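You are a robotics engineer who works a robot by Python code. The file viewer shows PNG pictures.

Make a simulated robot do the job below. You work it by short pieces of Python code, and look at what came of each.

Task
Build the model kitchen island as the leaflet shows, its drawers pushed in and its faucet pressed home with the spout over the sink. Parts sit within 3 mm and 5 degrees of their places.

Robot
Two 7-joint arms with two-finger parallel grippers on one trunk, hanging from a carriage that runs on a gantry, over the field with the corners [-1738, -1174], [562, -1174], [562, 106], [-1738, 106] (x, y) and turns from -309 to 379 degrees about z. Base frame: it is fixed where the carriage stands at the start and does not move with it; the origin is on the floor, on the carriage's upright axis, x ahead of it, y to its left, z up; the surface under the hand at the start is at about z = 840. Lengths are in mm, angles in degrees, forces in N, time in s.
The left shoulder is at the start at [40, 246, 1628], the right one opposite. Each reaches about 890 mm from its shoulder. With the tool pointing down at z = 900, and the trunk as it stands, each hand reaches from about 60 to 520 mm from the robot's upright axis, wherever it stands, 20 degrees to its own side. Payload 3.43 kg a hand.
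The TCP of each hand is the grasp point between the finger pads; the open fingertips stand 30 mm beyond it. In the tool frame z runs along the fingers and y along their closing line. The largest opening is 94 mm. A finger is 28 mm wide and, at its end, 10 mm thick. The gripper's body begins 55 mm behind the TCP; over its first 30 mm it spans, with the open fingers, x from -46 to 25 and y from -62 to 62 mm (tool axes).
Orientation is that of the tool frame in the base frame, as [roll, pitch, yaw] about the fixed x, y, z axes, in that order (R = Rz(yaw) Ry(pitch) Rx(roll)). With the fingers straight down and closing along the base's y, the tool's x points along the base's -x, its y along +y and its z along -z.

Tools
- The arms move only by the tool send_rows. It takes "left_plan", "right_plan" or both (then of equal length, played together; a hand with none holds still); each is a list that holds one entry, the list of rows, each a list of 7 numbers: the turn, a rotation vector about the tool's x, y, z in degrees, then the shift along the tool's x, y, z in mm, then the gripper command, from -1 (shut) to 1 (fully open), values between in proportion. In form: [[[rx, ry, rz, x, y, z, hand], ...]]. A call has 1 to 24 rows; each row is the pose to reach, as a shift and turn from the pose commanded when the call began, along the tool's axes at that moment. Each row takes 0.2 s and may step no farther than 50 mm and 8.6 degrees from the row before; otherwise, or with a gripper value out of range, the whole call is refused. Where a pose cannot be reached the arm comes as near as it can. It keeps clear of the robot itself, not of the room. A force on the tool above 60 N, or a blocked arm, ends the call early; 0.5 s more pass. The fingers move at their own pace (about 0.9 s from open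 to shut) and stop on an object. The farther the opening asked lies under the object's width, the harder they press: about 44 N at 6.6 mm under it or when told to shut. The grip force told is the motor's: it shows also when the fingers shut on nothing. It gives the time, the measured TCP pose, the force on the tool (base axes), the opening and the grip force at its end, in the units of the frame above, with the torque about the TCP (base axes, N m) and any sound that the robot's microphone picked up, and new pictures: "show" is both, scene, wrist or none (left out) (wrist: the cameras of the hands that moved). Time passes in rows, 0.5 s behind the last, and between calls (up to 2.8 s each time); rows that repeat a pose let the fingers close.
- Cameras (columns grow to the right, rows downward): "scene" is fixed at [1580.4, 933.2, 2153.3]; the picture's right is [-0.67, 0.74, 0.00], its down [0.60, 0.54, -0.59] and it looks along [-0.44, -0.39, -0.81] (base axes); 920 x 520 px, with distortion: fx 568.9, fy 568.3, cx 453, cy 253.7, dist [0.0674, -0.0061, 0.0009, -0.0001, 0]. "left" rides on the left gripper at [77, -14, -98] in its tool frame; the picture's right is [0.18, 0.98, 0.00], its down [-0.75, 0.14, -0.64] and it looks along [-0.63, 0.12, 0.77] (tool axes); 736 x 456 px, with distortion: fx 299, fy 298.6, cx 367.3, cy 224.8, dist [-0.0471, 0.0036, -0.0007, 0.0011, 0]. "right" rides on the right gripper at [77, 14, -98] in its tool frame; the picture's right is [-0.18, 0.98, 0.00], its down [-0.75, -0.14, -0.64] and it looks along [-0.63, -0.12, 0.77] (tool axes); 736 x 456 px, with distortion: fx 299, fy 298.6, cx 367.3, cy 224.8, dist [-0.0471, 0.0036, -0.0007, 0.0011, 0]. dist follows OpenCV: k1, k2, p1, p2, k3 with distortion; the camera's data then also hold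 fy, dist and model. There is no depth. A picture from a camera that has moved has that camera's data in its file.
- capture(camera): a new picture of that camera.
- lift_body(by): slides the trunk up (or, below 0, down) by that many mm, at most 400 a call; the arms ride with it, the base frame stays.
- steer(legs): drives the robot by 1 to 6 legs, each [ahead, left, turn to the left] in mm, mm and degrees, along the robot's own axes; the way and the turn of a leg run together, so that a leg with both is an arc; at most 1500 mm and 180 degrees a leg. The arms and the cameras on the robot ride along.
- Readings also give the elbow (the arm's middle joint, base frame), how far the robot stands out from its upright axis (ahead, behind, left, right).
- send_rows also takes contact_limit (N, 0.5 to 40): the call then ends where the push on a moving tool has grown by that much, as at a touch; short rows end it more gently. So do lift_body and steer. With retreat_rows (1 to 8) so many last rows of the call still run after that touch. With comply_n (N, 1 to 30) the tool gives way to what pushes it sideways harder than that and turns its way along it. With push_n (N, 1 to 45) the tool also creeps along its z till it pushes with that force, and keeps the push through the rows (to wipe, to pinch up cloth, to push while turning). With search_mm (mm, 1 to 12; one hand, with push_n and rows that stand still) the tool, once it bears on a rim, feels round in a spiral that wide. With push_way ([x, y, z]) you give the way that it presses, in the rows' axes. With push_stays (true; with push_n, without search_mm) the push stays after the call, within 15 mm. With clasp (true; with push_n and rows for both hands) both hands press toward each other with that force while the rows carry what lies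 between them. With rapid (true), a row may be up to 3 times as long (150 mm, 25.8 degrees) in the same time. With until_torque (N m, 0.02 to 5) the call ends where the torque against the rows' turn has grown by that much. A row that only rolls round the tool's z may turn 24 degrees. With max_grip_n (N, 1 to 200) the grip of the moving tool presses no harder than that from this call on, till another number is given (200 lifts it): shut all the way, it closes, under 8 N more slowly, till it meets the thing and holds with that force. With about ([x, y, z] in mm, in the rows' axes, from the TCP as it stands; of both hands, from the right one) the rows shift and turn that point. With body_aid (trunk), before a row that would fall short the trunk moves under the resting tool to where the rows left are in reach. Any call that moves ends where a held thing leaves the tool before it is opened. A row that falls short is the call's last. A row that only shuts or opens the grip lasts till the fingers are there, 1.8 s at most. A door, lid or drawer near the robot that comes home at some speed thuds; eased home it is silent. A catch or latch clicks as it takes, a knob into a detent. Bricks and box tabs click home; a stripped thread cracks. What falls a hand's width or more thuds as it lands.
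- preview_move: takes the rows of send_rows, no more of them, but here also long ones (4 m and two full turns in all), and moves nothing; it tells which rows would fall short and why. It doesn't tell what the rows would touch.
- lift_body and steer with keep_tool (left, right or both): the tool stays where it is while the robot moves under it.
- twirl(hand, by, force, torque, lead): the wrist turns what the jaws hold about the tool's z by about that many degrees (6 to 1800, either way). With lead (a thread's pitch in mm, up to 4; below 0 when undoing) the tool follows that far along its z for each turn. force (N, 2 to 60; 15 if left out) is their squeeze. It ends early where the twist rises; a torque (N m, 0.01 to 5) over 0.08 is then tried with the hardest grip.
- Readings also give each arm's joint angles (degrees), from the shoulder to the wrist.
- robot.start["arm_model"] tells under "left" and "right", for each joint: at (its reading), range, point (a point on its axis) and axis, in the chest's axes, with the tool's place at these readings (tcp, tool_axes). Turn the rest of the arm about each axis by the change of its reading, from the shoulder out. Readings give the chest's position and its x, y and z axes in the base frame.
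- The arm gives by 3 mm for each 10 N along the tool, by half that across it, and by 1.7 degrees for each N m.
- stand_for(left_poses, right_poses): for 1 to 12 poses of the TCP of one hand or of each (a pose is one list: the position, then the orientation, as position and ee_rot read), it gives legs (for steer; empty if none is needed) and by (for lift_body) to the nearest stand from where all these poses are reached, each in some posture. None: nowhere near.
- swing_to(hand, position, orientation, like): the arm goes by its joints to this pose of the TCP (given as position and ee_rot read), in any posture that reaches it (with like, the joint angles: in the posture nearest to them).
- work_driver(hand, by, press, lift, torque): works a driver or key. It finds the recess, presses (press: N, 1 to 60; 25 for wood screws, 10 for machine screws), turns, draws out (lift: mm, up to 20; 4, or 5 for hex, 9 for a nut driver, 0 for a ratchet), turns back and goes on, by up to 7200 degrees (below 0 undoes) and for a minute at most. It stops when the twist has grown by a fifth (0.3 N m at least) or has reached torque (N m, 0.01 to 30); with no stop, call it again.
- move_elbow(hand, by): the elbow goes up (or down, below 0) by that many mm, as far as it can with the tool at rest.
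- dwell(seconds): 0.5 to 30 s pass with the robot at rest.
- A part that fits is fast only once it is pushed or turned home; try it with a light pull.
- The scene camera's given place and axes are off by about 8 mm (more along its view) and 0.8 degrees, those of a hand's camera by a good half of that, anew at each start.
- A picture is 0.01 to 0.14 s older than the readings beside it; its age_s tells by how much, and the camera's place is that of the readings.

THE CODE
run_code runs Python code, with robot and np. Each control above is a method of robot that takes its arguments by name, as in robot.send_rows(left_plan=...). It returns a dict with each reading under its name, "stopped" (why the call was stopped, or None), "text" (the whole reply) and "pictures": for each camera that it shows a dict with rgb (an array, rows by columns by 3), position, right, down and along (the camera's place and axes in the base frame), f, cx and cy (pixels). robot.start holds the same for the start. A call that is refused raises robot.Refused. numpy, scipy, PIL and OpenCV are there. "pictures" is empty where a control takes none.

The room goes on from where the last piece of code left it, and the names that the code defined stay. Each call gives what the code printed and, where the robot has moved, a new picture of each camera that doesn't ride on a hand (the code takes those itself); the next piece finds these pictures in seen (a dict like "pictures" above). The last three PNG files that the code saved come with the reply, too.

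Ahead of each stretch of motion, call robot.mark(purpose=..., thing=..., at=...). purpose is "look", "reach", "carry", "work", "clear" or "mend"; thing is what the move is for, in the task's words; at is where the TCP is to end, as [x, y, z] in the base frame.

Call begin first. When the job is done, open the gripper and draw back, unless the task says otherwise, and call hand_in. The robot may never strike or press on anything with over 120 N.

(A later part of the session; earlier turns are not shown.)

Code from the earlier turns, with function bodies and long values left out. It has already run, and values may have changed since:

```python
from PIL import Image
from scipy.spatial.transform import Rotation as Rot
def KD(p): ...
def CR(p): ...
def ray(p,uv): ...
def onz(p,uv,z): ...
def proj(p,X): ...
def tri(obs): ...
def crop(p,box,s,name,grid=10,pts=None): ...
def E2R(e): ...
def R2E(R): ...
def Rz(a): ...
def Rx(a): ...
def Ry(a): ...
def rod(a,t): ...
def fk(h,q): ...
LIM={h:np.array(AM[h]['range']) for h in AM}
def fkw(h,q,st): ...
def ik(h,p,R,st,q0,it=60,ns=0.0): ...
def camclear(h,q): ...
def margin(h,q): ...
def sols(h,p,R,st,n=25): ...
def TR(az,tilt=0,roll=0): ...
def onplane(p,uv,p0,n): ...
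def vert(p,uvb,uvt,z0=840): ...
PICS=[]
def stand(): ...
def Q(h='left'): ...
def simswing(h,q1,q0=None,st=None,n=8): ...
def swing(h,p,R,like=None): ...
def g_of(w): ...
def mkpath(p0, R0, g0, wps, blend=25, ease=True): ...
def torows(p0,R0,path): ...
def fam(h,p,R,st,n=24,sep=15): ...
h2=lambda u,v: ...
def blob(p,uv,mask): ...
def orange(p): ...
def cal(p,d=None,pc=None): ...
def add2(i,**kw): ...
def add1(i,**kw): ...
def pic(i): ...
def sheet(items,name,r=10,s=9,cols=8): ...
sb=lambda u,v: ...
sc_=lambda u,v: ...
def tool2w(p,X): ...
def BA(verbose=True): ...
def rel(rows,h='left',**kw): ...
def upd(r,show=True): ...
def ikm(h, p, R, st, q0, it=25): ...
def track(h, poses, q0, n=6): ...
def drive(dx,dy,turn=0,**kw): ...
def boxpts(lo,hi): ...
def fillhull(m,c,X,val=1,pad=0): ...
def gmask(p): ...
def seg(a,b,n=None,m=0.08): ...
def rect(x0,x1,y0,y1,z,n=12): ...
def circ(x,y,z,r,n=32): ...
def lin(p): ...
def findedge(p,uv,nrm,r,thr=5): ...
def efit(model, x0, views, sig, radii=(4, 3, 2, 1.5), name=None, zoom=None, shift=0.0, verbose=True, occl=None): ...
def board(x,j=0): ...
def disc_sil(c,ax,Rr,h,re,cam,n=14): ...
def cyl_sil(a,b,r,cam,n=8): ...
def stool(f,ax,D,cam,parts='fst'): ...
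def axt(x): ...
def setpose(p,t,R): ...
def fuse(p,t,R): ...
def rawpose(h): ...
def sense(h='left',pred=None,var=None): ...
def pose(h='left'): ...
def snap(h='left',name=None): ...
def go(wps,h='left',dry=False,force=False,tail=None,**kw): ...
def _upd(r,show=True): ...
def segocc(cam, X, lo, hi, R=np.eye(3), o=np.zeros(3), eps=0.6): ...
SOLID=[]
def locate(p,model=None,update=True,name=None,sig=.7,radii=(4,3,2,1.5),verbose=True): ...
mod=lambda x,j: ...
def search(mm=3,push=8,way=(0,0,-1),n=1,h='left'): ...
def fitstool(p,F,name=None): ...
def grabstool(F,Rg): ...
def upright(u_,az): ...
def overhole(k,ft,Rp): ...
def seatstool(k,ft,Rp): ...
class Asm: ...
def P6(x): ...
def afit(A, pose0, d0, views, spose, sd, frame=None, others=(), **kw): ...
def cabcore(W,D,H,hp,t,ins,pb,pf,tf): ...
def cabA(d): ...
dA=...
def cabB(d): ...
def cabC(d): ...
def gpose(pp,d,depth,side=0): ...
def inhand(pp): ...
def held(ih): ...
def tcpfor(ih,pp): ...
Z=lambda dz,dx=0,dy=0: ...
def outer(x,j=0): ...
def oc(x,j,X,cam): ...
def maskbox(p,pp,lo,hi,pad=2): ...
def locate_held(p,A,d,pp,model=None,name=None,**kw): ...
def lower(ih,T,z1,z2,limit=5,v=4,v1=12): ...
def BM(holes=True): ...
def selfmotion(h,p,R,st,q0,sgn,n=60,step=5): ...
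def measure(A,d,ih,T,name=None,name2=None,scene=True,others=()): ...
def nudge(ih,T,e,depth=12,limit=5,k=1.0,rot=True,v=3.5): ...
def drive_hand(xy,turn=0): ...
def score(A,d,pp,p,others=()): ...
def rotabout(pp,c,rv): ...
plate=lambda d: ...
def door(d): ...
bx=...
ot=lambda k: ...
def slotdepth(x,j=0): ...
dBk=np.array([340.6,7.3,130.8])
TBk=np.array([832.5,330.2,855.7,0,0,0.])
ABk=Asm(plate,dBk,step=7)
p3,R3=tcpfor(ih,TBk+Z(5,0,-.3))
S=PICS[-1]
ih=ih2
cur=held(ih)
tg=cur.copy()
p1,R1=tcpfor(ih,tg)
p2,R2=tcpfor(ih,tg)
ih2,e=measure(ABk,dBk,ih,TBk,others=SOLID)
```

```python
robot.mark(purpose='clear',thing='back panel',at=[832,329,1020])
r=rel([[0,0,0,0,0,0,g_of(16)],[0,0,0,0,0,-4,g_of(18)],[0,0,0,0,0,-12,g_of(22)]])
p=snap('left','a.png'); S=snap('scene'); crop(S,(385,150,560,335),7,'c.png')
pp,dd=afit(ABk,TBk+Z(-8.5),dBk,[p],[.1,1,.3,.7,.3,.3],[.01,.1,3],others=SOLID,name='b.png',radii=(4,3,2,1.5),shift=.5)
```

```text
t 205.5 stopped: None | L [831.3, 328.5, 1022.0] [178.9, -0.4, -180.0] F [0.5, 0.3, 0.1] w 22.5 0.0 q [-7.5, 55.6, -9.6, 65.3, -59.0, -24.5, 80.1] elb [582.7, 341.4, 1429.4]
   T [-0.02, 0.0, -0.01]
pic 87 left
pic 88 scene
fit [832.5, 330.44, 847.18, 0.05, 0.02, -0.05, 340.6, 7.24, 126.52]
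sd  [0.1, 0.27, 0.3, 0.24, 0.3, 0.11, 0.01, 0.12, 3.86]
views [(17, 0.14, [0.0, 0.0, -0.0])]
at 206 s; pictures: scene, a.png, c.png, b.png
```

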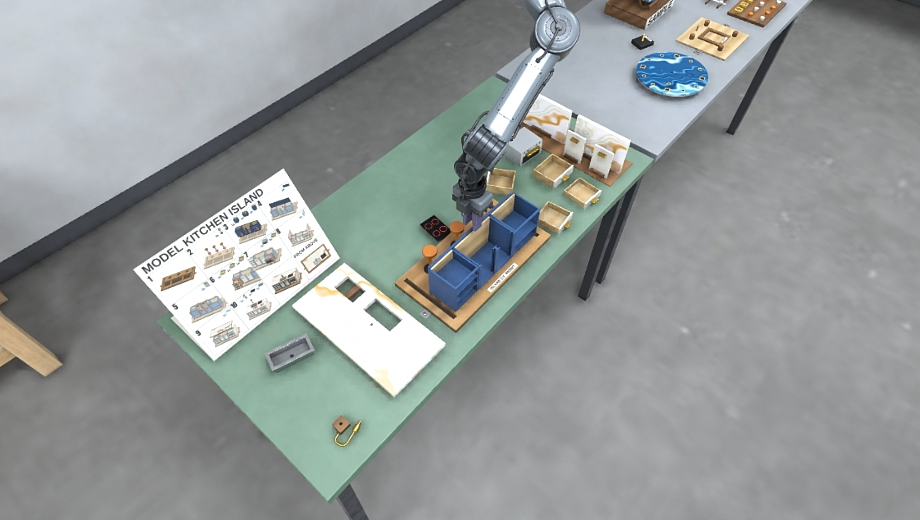

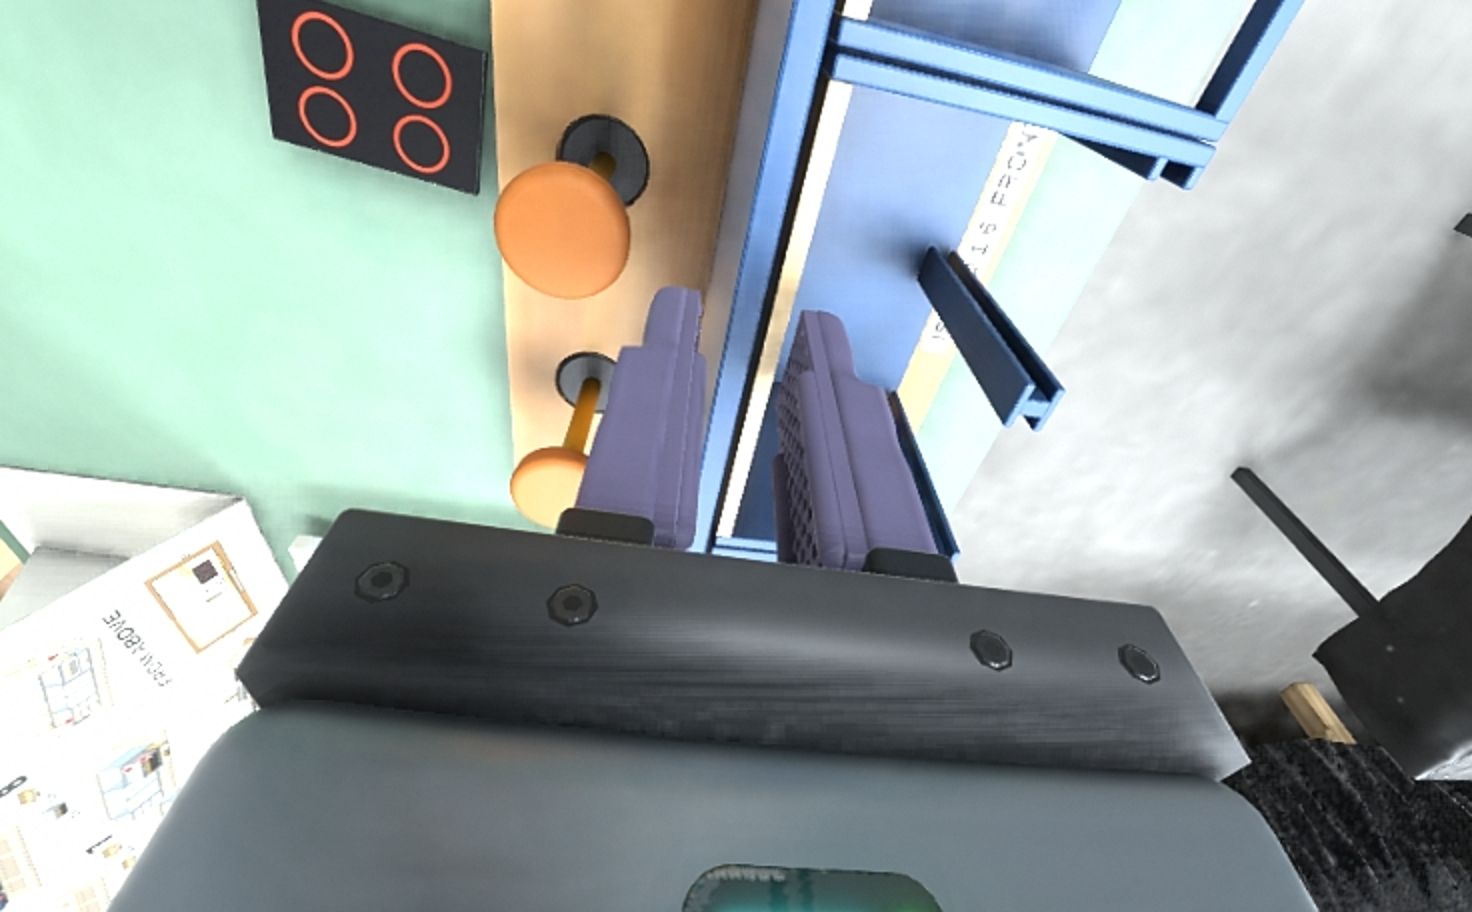

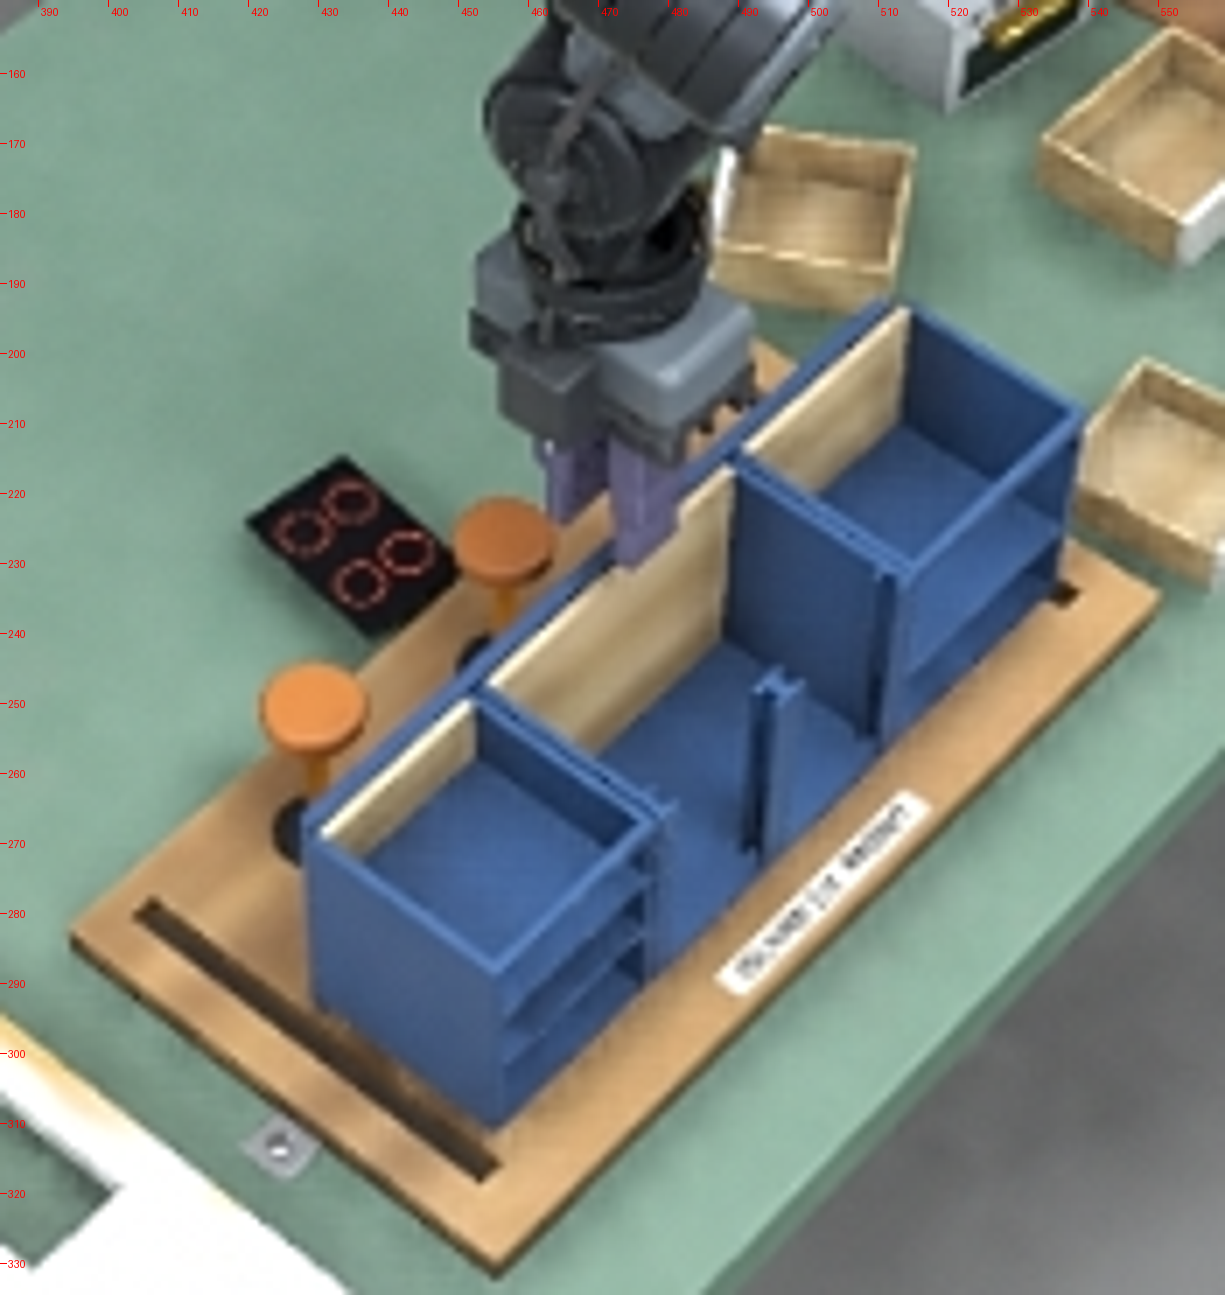

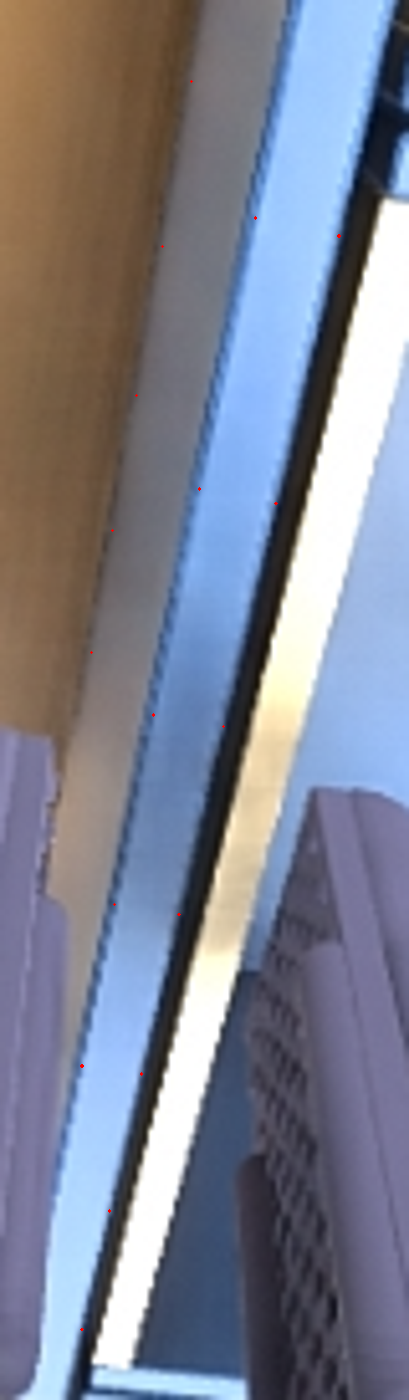

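```python
SOLID.append(((662,326.4,850),(1003,334,978.5)))
A_=np.array
def seq(st):
    P=[((831,329,1060),180),((310,316,1040),90),((310,316,965),90),((310,316,1090),90),((879,420,1105),180),((879,420,995),180),((879,420,1060),180),((310,416,1040),90),((310,416,965),90),((310,416,1090),90),((806,420,1105),180),((806,420,995),180),((806,420,1060),180),((430,430,960),90),((430,430,880),90),((430,480,980),90),((963,480,980),90),((963,460,905),90)]
    return [(A_(p,float),TR(a),st) for p,a in P]
res=[]
for hd in (-20,10,30,50):
  for x in (400,480,555):
    for y in (-200,-120,-40):
        st=(x,y,hd,1628); P=seq(st)
        q,e=ikm('left',P[0][0],P[0][1],st,Q('left'))
        if e>.5: continue
        w,out=track('left',P,q,n=3); res.append((round(float(w),1),hd,x,y))
print(sorted(res,reverse=True)[:12]); print(LIM['left'])
```

```text
[(8.8, -20, 480, -40), (-19.1, 10, 555, -40), (-24.2, -20, 555, -120), (-38.4, -20, 480, -120), (-46.5, -20, 400, -40), (-48.3, -20, 555, -200), (-50.2, 10, 555, -120), (-63.9, 10, 480, -40), (-64.5, -20, 555, -40), (-68.0, 30, 555, -40), (-83.1, -20, 480, -200), (-84.0, -20, 400, -120)]
[[ -66.  170.]
 [ -23.  147.]
 [-147.  147.]
 [   2.  144.]
 [ -84.   84.]
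 [-115.  115.]
 [-172.  172.]]
at 206 s; pictures: none, as the robot has not moved
```

```python
dD=np.array([65.4,6,101.5,24.5,12,14,4.])
AD=Asm(door,dD,step=5,skip=lambda Y,ax,d:Y[:,2]<16)
bx.pop('bk',None)
for i in range(66,79): 
    p=PICS[i]; print(i,p['cam'],p['tcp'][0].round(0) if 'tcp' in p else '')
pD1,d1=afit(AD,[310.3,316.3,845,0,0,-90],dD,[PICS[74],PICS[76],PICS[78],PICS[88]],[2,2,.1,.5,.2,1],[1,.5,2,1,1,2,1],others=ot('d1'),name='a.png',radii=(3,2,1.5),shift=.8)
pD2,d2=afit(AD,[310.3,416.5,845,0,0,-90],d1,[PICS[78],PICS[88]],[2,2,.1,.5,.2,1],.01,others=ot('d2'),name='b.png',radii=(3,2,1.5),shift=.8)
```

```text
66 left [965. 339. 989.]
67 scene 
68 left [965. 340. 982.]
69 scene 
70 left [ 946.  340. 1068.]
71 left [ 248.  279. 1069.]
72 left [ 215.  271. 1016.]
73 left [ 219.  272. 1001.]
74 left [ 219.  272. 1001.]
75 scene 
76 left [ 217.  271. 1030.]
77 scene 
78 left [ 236.  262. 1151.]
fit [311.3, 316.17, 845.0, 0.15, -0.28, -90.11, 66.32, 6.37, 100.89, 25.93, 12.5, 16.79, 3.11]
sd  [0.68, 0.46, 0.1, 0.37, 0.21, 0.2, 0.21, 0.13, 0.4, 0.28, 0.46, 0.7, 1.16]
views [(45, 0.26, [0.2, -0.6, 0.0]), (43, 0.24, [-0.2, 0.3, -0.3]), (40, 0.43, [0.1, -2.1, 0.1]), (93, 0.3, [-0.0, 0.1, 0.0])]
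fit [311.85, 416.41, 845.0, 0.16, -0.0, -90.69, 66.32, 6.36, 100.89, 25.93, 12.5, 16.79, 3.11]
sd  [0.64, 0.38, 0.1, 0.35, 0.18, 0.31, 0.01, 0.01, 0.01, 0.01, 0.01, 0.01, 0.01]
views [(63, 0.35, [0.1, -0.1, -0.1]), (93, 0.27, [-0.1, 0.0, 0.1])]
at 206 s; pictures: a.png, b.png
```

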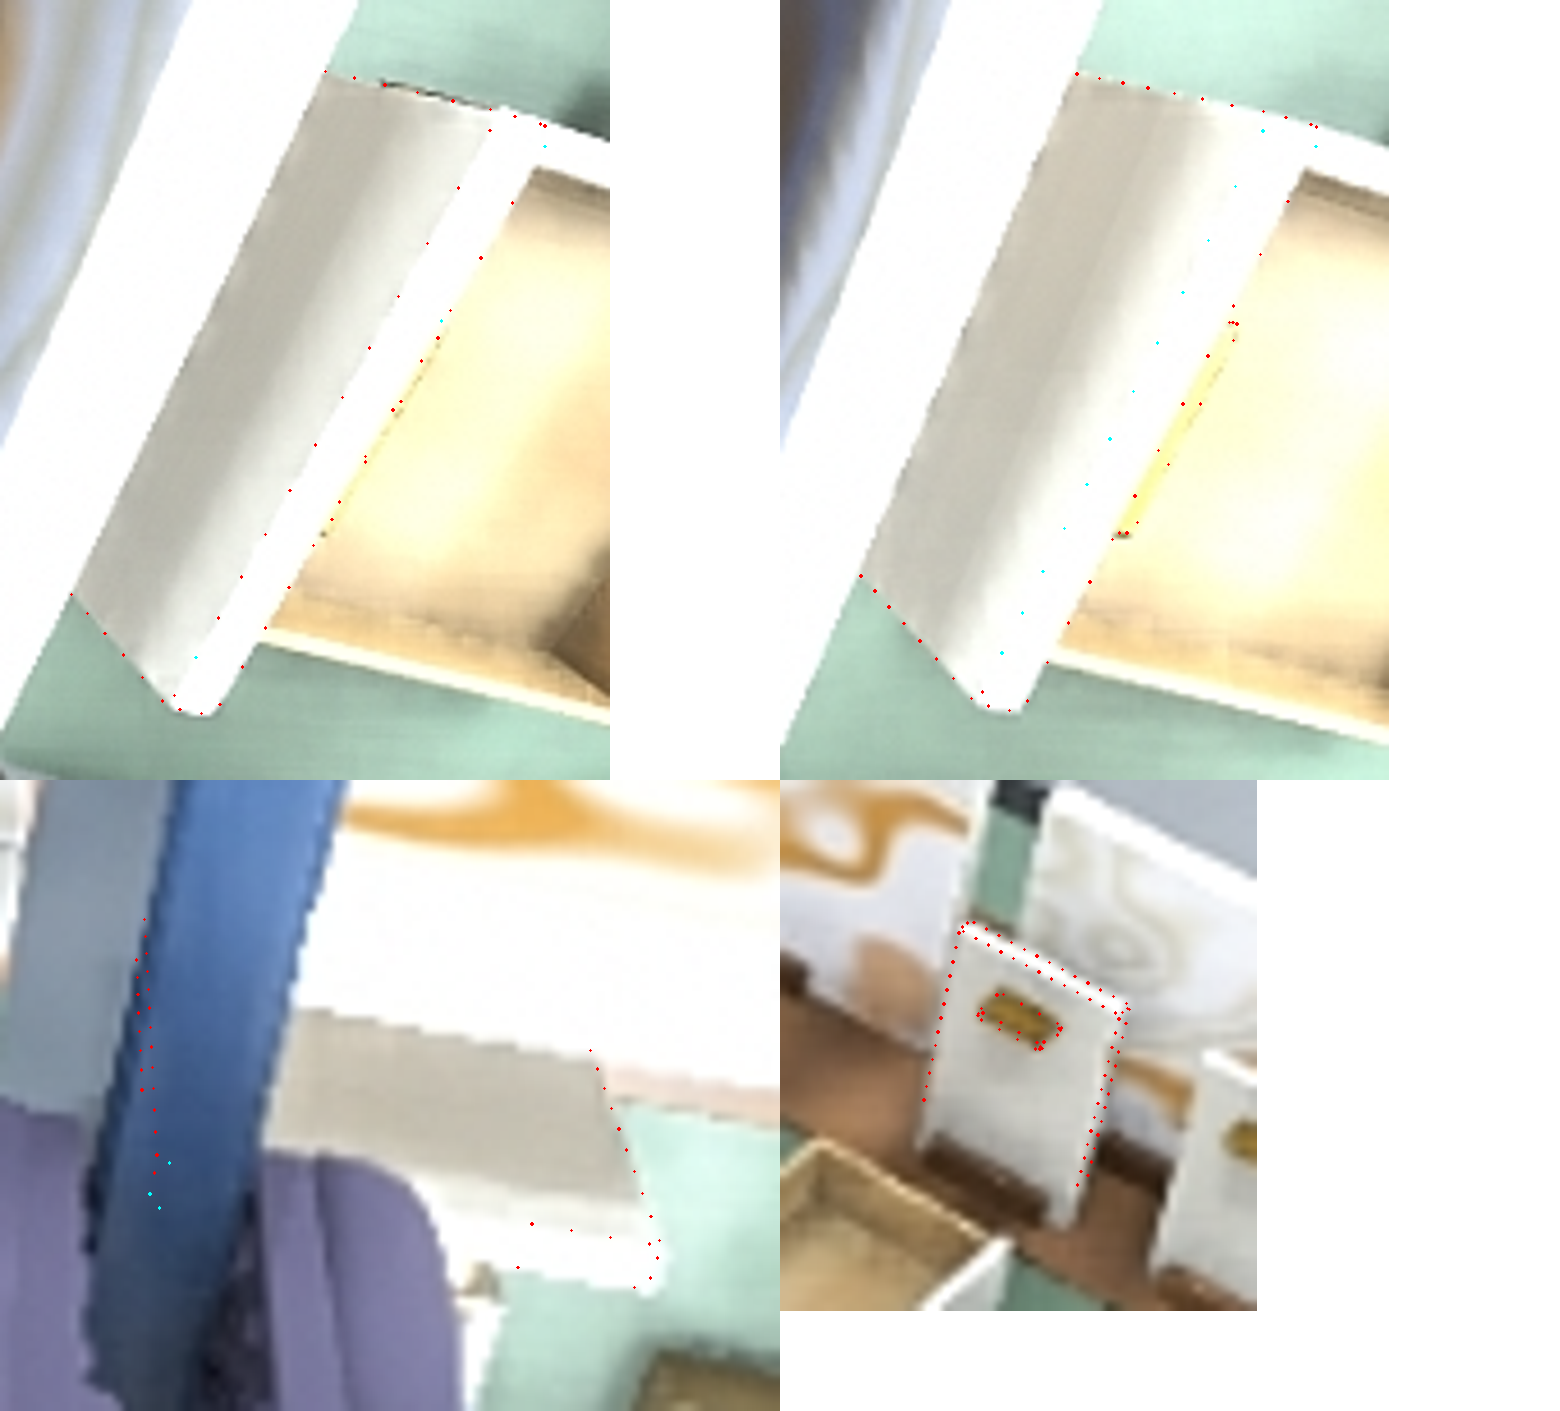

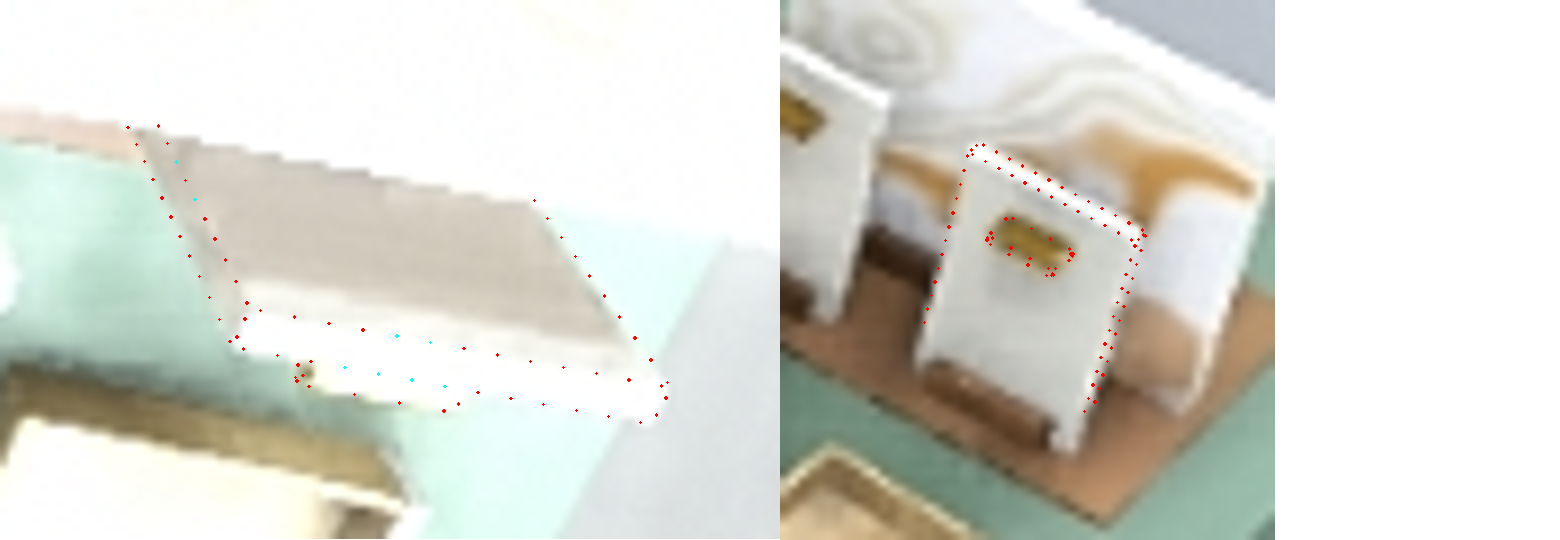

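```python
robot.mark(purpose='reach',thing='door',at=[311,316,963])
drive_hand((318,322))
r=go([dict(p=[311,316.2,1010],R=TR(110)),dict(p=[311,316.2,988],R=TR(90),g=g_of(24),v=10)])
p=snap('left','a.png')
```

```text
new stand [-155.8 -136.7]
t 208.7 stopped: None | L [311.9, 322.2, 1021.6] [178.9, -0.4, -179.4] F [0.0, -0.3, 0.3] w 22.5 0.0 q [-7.6, 55.6, -9.6, 65.2, -58.9, -24.5, 80.1] elb [64.1, 333.3, 1427.5]
   stand [-156.2 -140.8  -20.1 1628.1]
t 212.4 stopped: None | L [310.1, 318.7, 989.4] [-179.9, 0.0, 90.0] F [0.4, 0.0, 0.3] w 29.4 0.1 q [3.6, 60.2, -36.8, 60.6, -48.3, -11.7, -2.8] elb [95.3, 331.9, 1446.0]
   est [310.  318.5 989. ] err [-1.   2.3  1. ] [ 0.   0.1 -0. ] T [-0.01, 0.01, 0.0]
pic 89 left
at 212 s; pictures: scene, a.png
```

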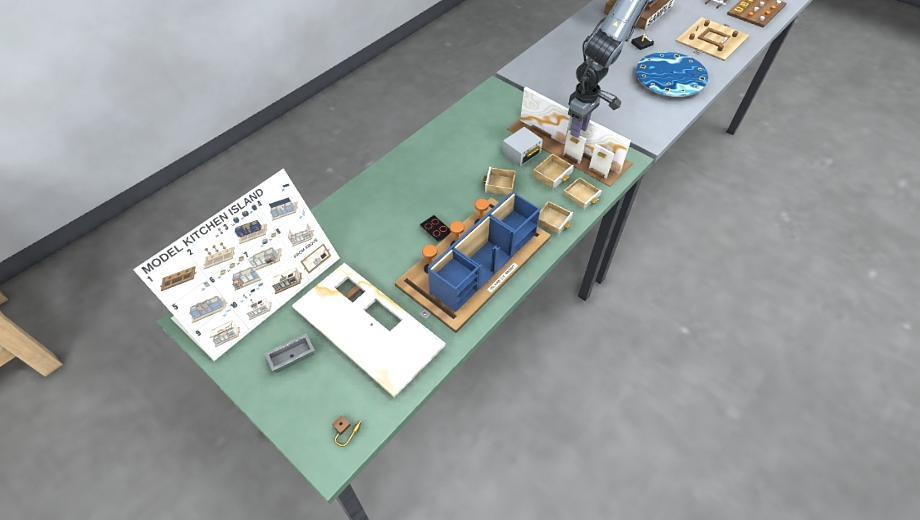

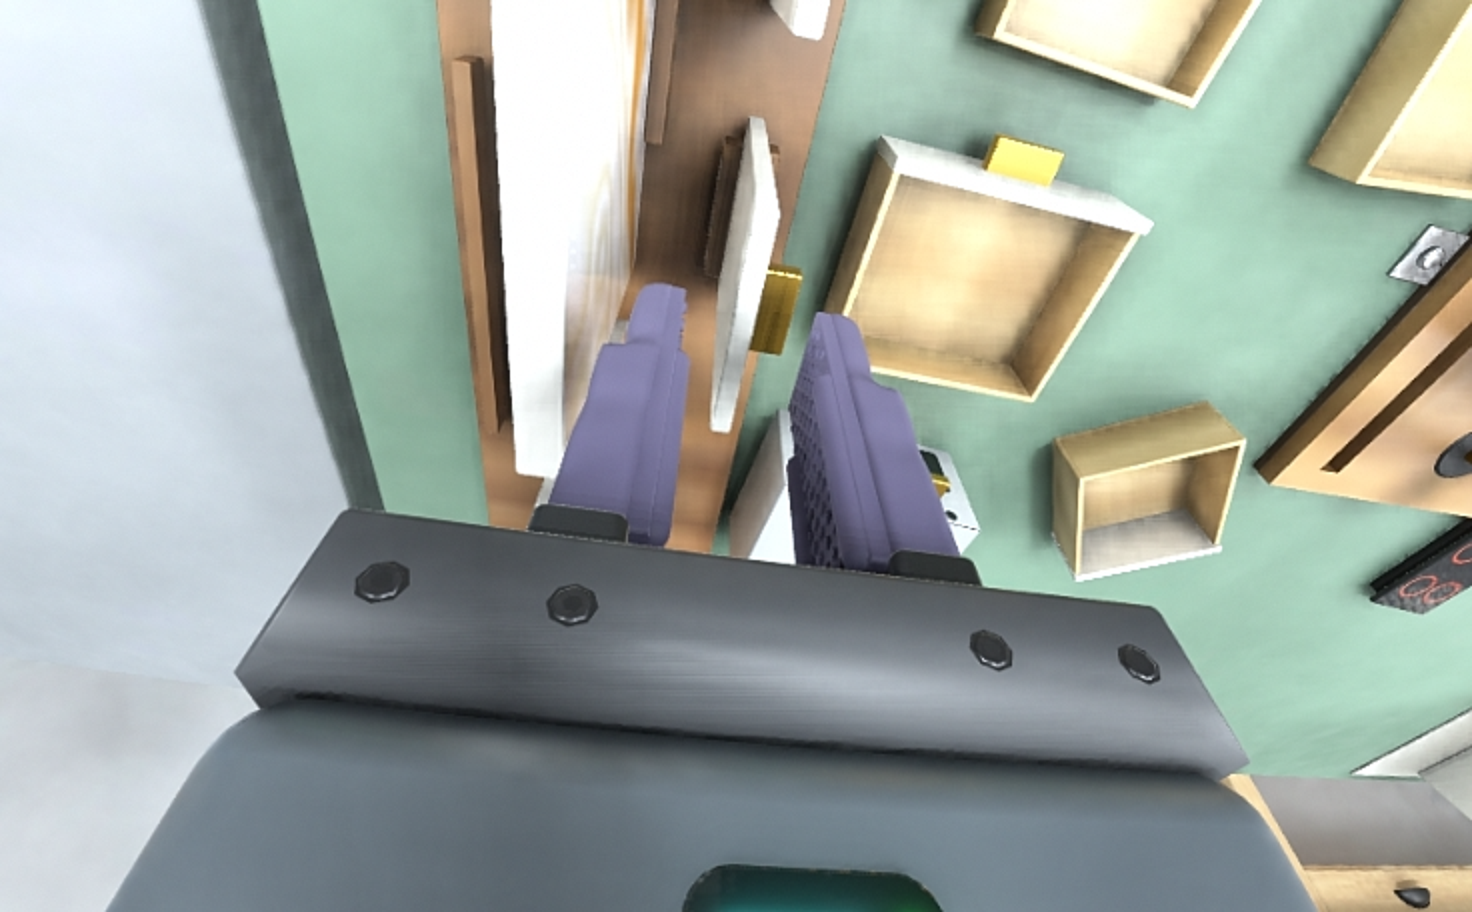

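```python
p=PICS[89]
_,d1=afit(AD,pD1,[65.6,6.1,101,25,12,16,3],[PICS[74],PICS[76],PICS[89],PICS[88]],[2,2,.1,.5,.2,1],[1,.5,2,1,1,2,1],others=ot('d1'),radii=(3,2,1.5),shift=.8)
pp,_=afit(AD,_,d1,[p],[2,2,.7,.5,.2,1],.001,others=ot('d1'),name='a.png',radii=(3,2,1.5))
```

```text
fit [310.93, 315.66, 845.0, 0.18, -0.48, -90.3, 66.06, 5.99, 101.1, 26.15, 11.94, 15.98, 4.06]
sd  [0.34, 0.41, 0.1, 0.12, 0.16, 0.11, 0.2, 0.09, 0.4, 0.29, 0.18, 0.37, 0.74]
views [(45, 0.34, [0.3, -0.3, 0.2]), (42, 0.17, [-0.1, 0.6, 0.1]), (76, 0.23, [-0.4, -0.9, -0.1]), (93, 0.31, [0.1, 0.2, -0.1])]
fit [310.6, 314.5, 844.19, 0.18, -0.43, -90.36, 66.06, 5.99, 101.1, 26.15, 11.94, 15.98, 4.06]
sd  [0.2, 0.48, 0.65, 0.11, 0.2, 0.11, 0.0, 0.0, 0.0, 0.0, 0.0, 0.0, 0.0]
views [(76, 0.21, [-0.0, -0.0, -0.0])]
at 212 s; pictures: a.png
```

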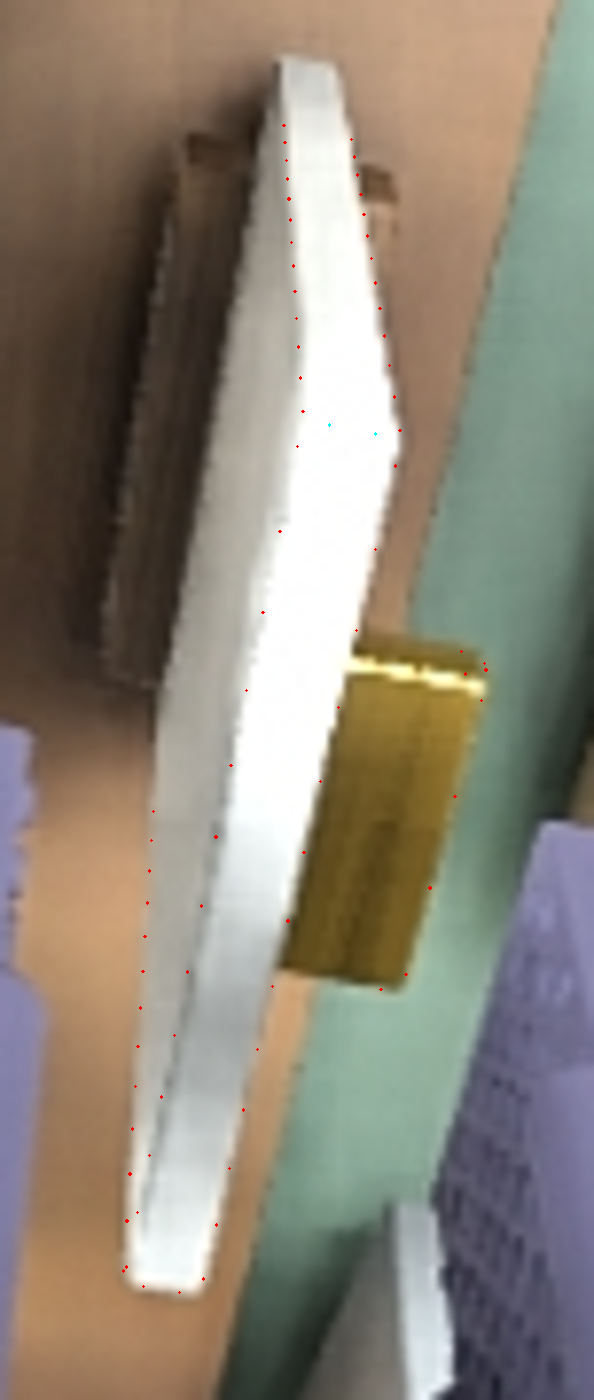

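```python
dD=d1.copy(); AD=Asm(door,dD,step=5)
r=go([dict(p=[310.3,315.3,962.6],R=TR(89.8),v=10)],contact_limit=6)
if not r['stopped']:
    rel([[0,0,0,0,0,0,-1]])
p=snap('left','a.png')
pp,_=afit(AD,pp,dD,[p],[2,2,.7,.5,.3,1],.001,others=ot('d1')+[((290,290,845),(330,345,857))],name='b.png',radii=(3,2,1.5)); ih=inhand(pp); print(ih)
```

```text
t 214.1 stopped: None | L [311.9, 315.9, 962.5] [180.0, 0.0, 90.0] F [0.8, 0.3, 3.8] w 23.4 0.1 q [7.1, 55.6, -38.9, 52.8, -46.6, -11.1, -7.2] elb [104.5, 310.8, 1425.2]
   est [312.3 315.6 962.8] err [2.  0.3 0.2] [-0.  -0.1  0.2] T [-0.01, -0.01, 0.01]
t 214.8 stopped: None | L [309.8, 314.6, 963.0] [179.7, -0.1, 90.0] F [-0.2, 1.2, 4.0] w 4.7 43.4 q [6.6, 55.9, -38.8, 53.5, -46.4, -11.2, -6.8] elb [104.2, 310.1, 1427.0]
    left_mean force : [0.46, 0.42, 3.64]
   T [0.02, 0.0, -0.02]
pic 90 left
fit [310.14, 312.46, 843.92, 0.0, -0.83, -90.85, 66.06, 5.99, 101.1, 26.15, 11.94, 15.98, 4.06]
sd  [0.62, 0.75, 0.75, 0.17, 0.45, 0.93, 0.0, 0.0, 0.0, 0.0, 0.0, 0.0, 0.0]
views [(37, 0.18, [-0.0, -0.0, -0.0])]
(array([ -2.9,  -0.6, 119. ]), array([[-1., -0.,  0.],
       [-0.,  1.,  0.],
       [-0.,  0., -1.]]))
at 215 s; pictures: scene, a.png, b.png
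```

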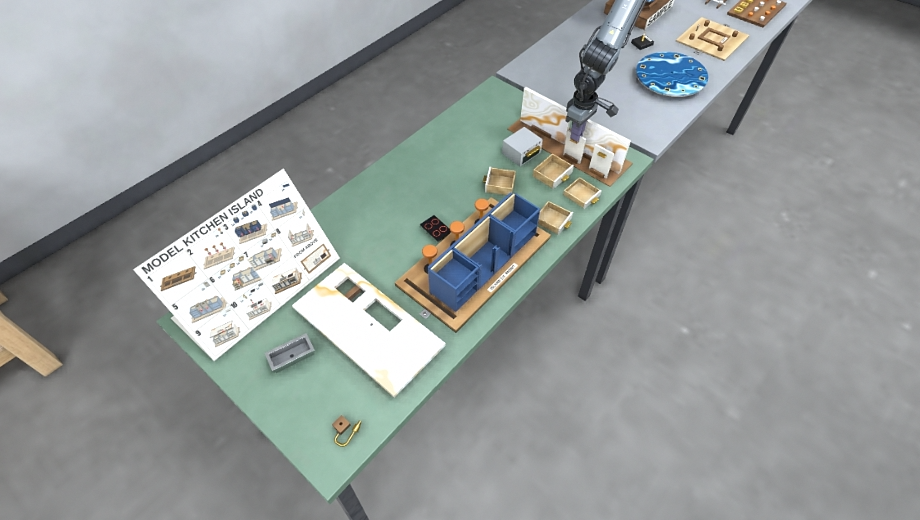

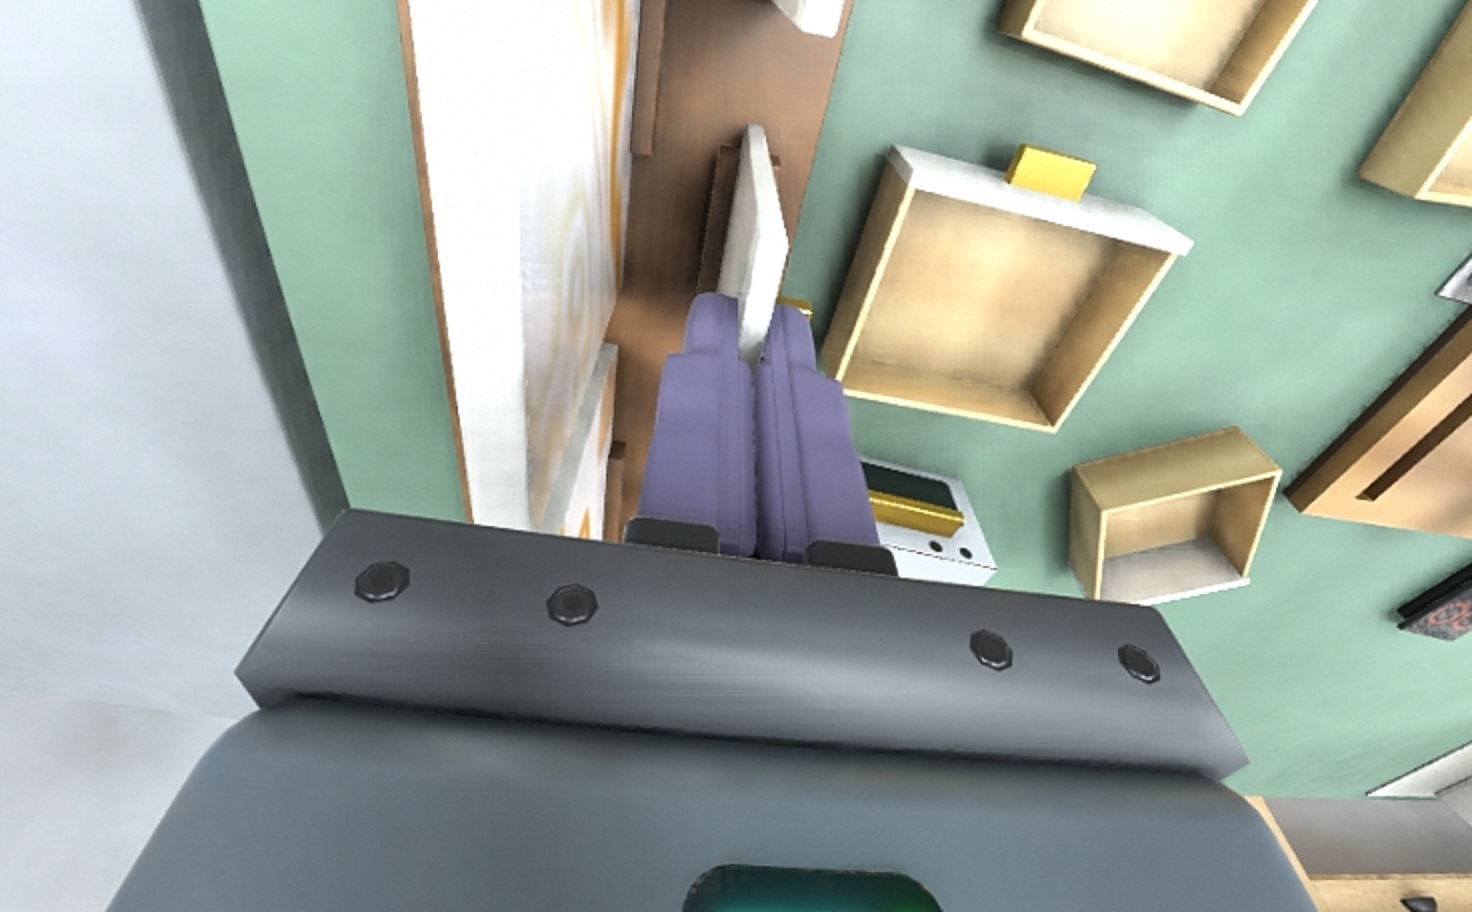

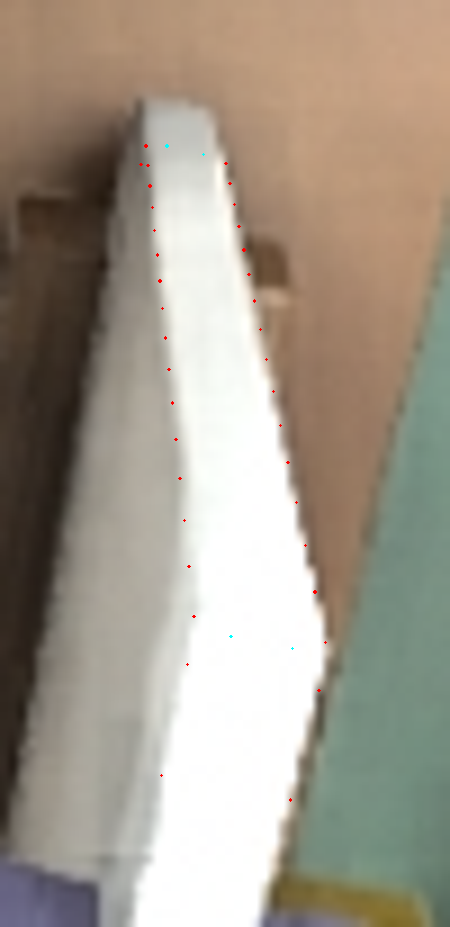

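```python
robot.mark(purpose='carry',thing='door',at=[879,420,993])
r=go([dict(p=[310.3,315,990],v=16),dict(p=[330,316,1060],R=TR(135)),dict(p=[345,325,1112],R=TR(180))])
p=snap('left')
if not r['stopped']: drive_hand((878.8,420))
p=snap('left','a.png'); S=snap('scene'); crop(S,(410,170,560,320),7,'b.png')
```

```text
t 218.5 stopped: None | L [347.1, 323.4, 1109.3] [-179.9, -0.2, 180.0] F [-0.8, -0.1, 0.5] w 4.6 44.0 q [-6.8, 64.8, -7.1, 74.1, -69.3, -19.9, 90.6] elb [82.9, 358.5, 1477.3]
   est [ 346.9  322.6 1109. ] err [ 1.9 -2.4 -3. ] [-0.1  0.2 -0. ] T [-0.01, -0.06, -0.01]
pic 91 left
   new stand [375.3 -43.4]
t 221.7 stopped: None | L [872.8, 433.5, 1108.5] [-179.8, -0.3, -179.2] F [-0.7, 0.5, -0.1] w 4.6 44.2 q [-6.8, 64.9, -7.1, 74.1, -69.2, -19.9, 90.5] elb [606.6, 466.5, 1477.1]
   stand [ 375.9  -39.1  -19.2 1628.7]
pic 92 left
pic 93 scene
at 222 s; pictures: scene, a.png, b.png
```

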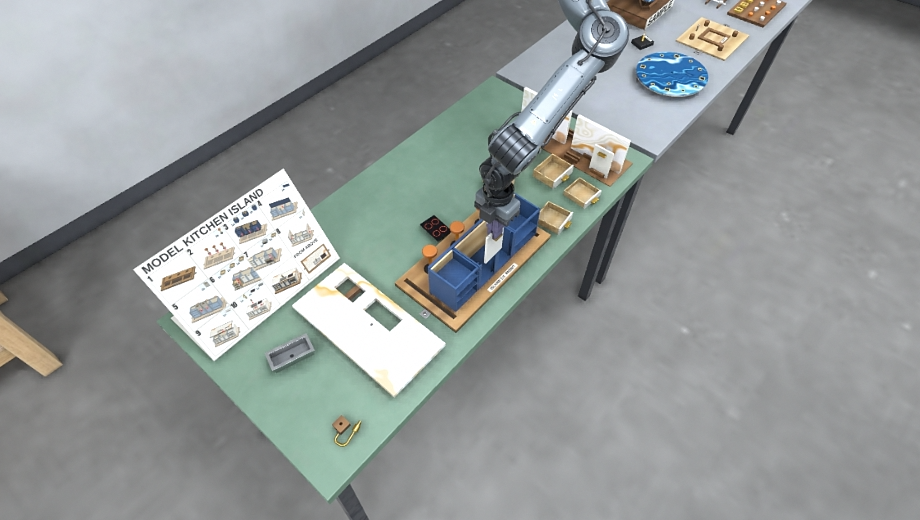

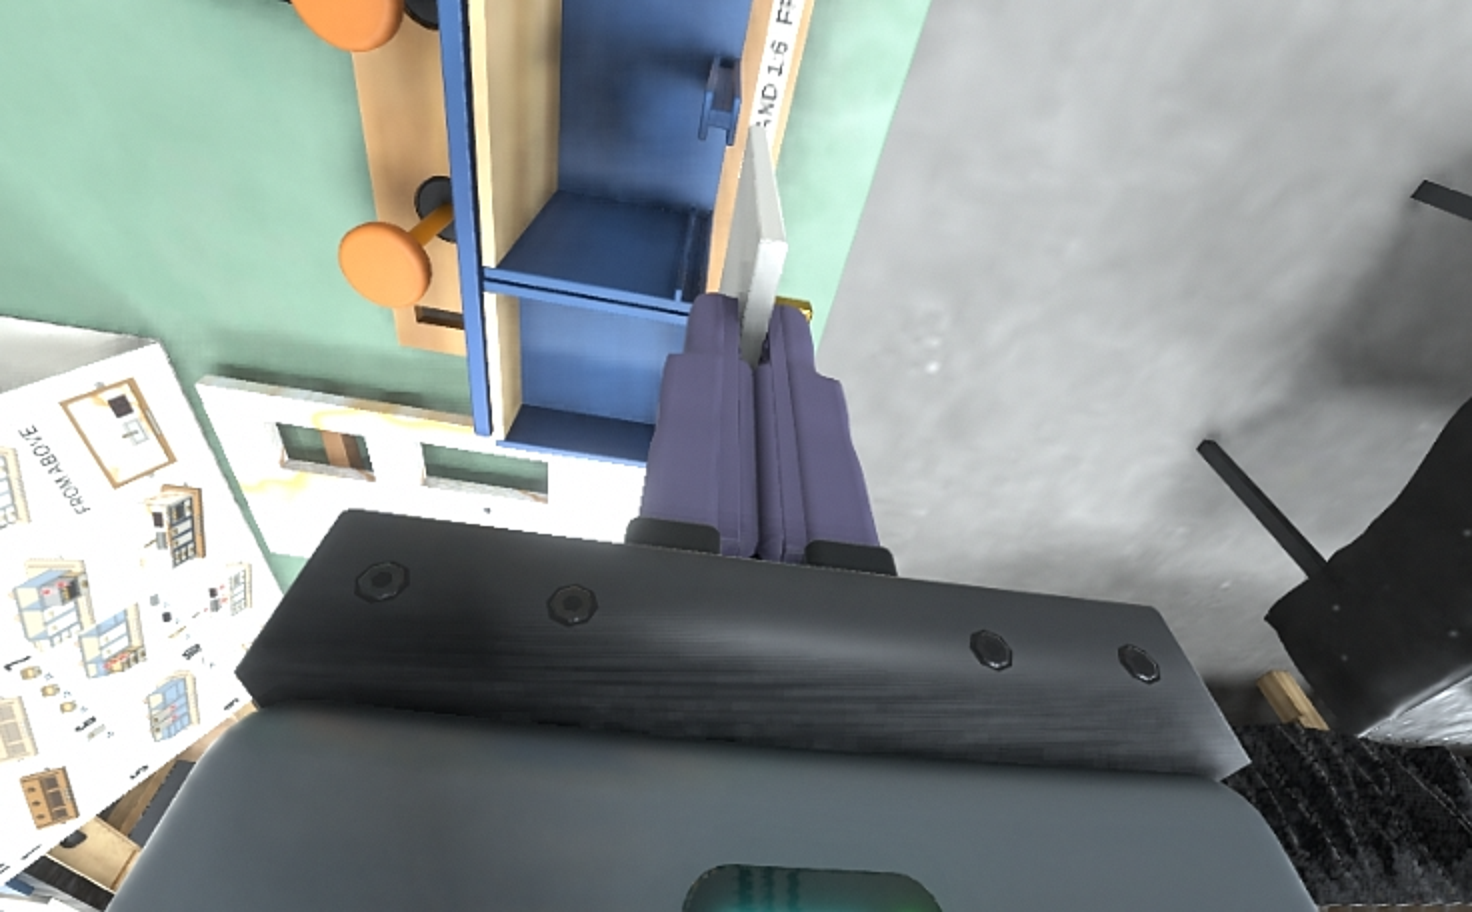

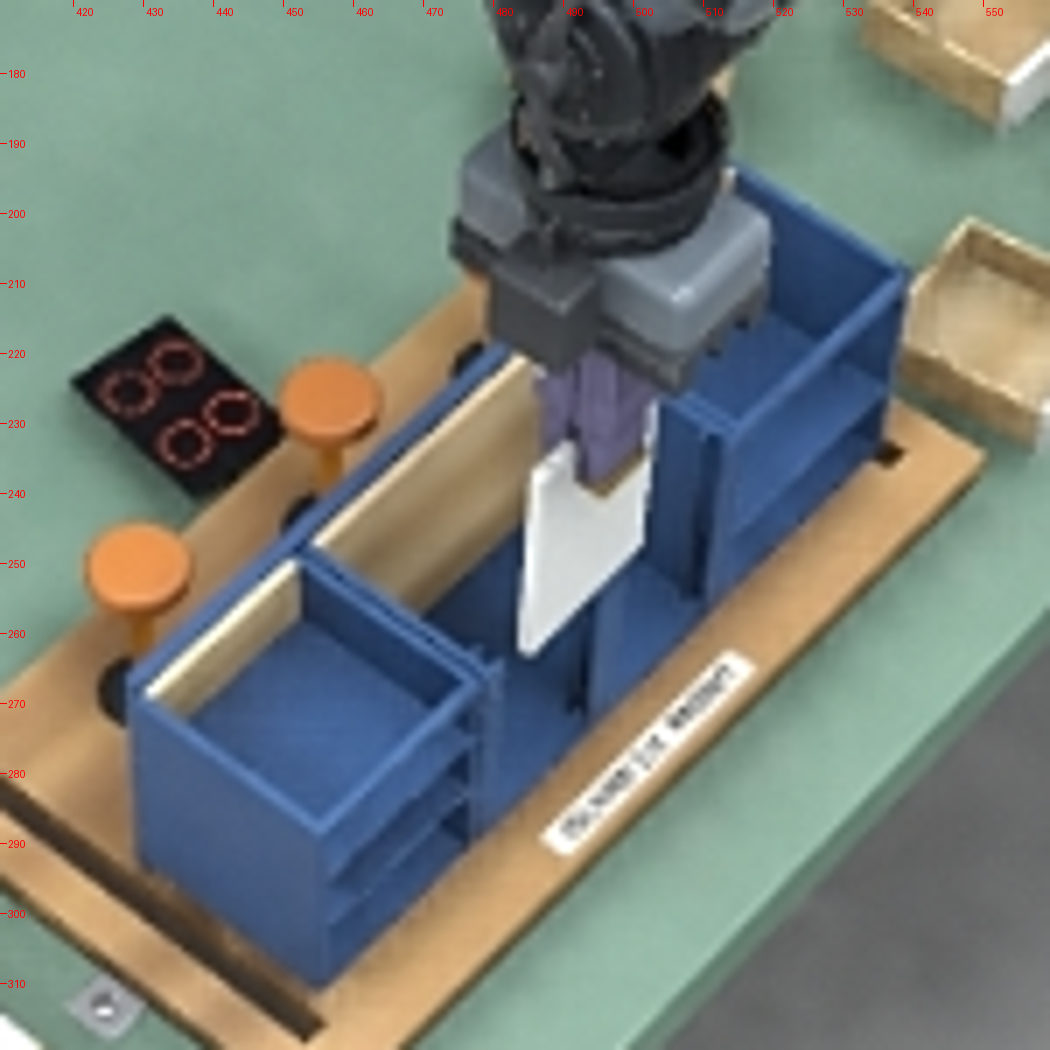

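```python
p=PICS[92]; S=PICS[93]; t,R=pose()
def ihfit(A,d,ih,views,sp=[2,1,1.5,.7,1,.7],sd=.001,**kw):
    t0,R0=views[0]['tcp']; pp=np.r_[t0+R0@ih[0],Rot.from_matrix(R0@ih[1]).as_euler('xyz',degrees=True)]
    for v in views:
        if v['cam']=='scene': v['tcp']=views[0]['tcp']
    pp,dd=afit(A,pp,d,views,sp,sd,frame='tool',**kw); o,Rc=P6(pp); return (R0.T@(o-t0),R0.T@Rc),dd
ih0=(np.array([0,-.3,118.]),TR(180).T@np.eye(3))
oth=[(t+[-50,-65,25],t+[50,65,260]),(t+[-15,-20,-29],t+[15,20,30])]
AD=Asm(door,dD,step=4)
ih,dd=ihfit(AD,dD,ih0,[p,PICS[91],PICS[90],S],sd=[.5,.2,1,.5,.5,2,.5],others=oth,name='a.png',radii=(4,3,2,1.5),shift=.0)
print(ih[0],held(ih))
def masked(p,A,d,pp):
    q=dict(p); m=np.zeros(p['rgb'].shape[:2],np.uint8)
    for lo,hi,_ in A.fn(d): m|=maskbox(p,pp,lo,hi)
    q['mask']=m; return q
pA=np.array([842.3,381.2,847.3,0,0,0])
AA4=Asm(cabA,dA,step=4)
oA=[SOLID[7],SOLID[8],SOLID[9]]
pa,_=afit(AA4,pA,dA,[masked(p,AD,dD,held(ih))],[2,2,1,.1,.1,.5],.001,others=oA,name='b.png',radii=(4,3,2,1.5))
```

```text
fit [872.43, 432.29, 988.71, -0.81, 0.44, 0.82, 65.93, 5.62, 102.46, 26.1, 12.14, 15.52, 3.88]
sd  [0.25, 0.09, 0.72, 0.07, 0.19, 0.19, 0.4, 0.08, 0.95, 0.49, 0.52, 1.41, 0.53]
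views [(37, 0.54, [-0.0, 0.0, 0.0]), (51, 0.28, [-0.0, 0.0, 0.0]), (54, 0.51, [-0.0, -0.0, -0.0]), (70, 0.2, [-0.0, 0.0, -0.0])]
[ -0.1  -0.8 120. ] [872.4 432.3 988.7  -0.8   0.4   0.8]
fit [841.94, 380.74, 845.72, -0.06, 0.11, 0.03, 149.22, 89.74, 132.34, 23.04, 4.69, 8.0, 8.23, 11.68, 4.21, 4.93, 7.17, 2.47, 5.95, 15.6]
sd  [0.2, 0.09, 0.24, 0.05, 0.1, 0.05, 0.0, 0.0, 0.0, 0.0, 0.0, 0.0, 0.0, 0.0, 0.0, 0.0, 0.0, 0.0, 0.0, 0.0]
views [(302, 0.3, [-0.0, -0.0, -0.0])]
at 222 s; pictures: a.png, b.png
```

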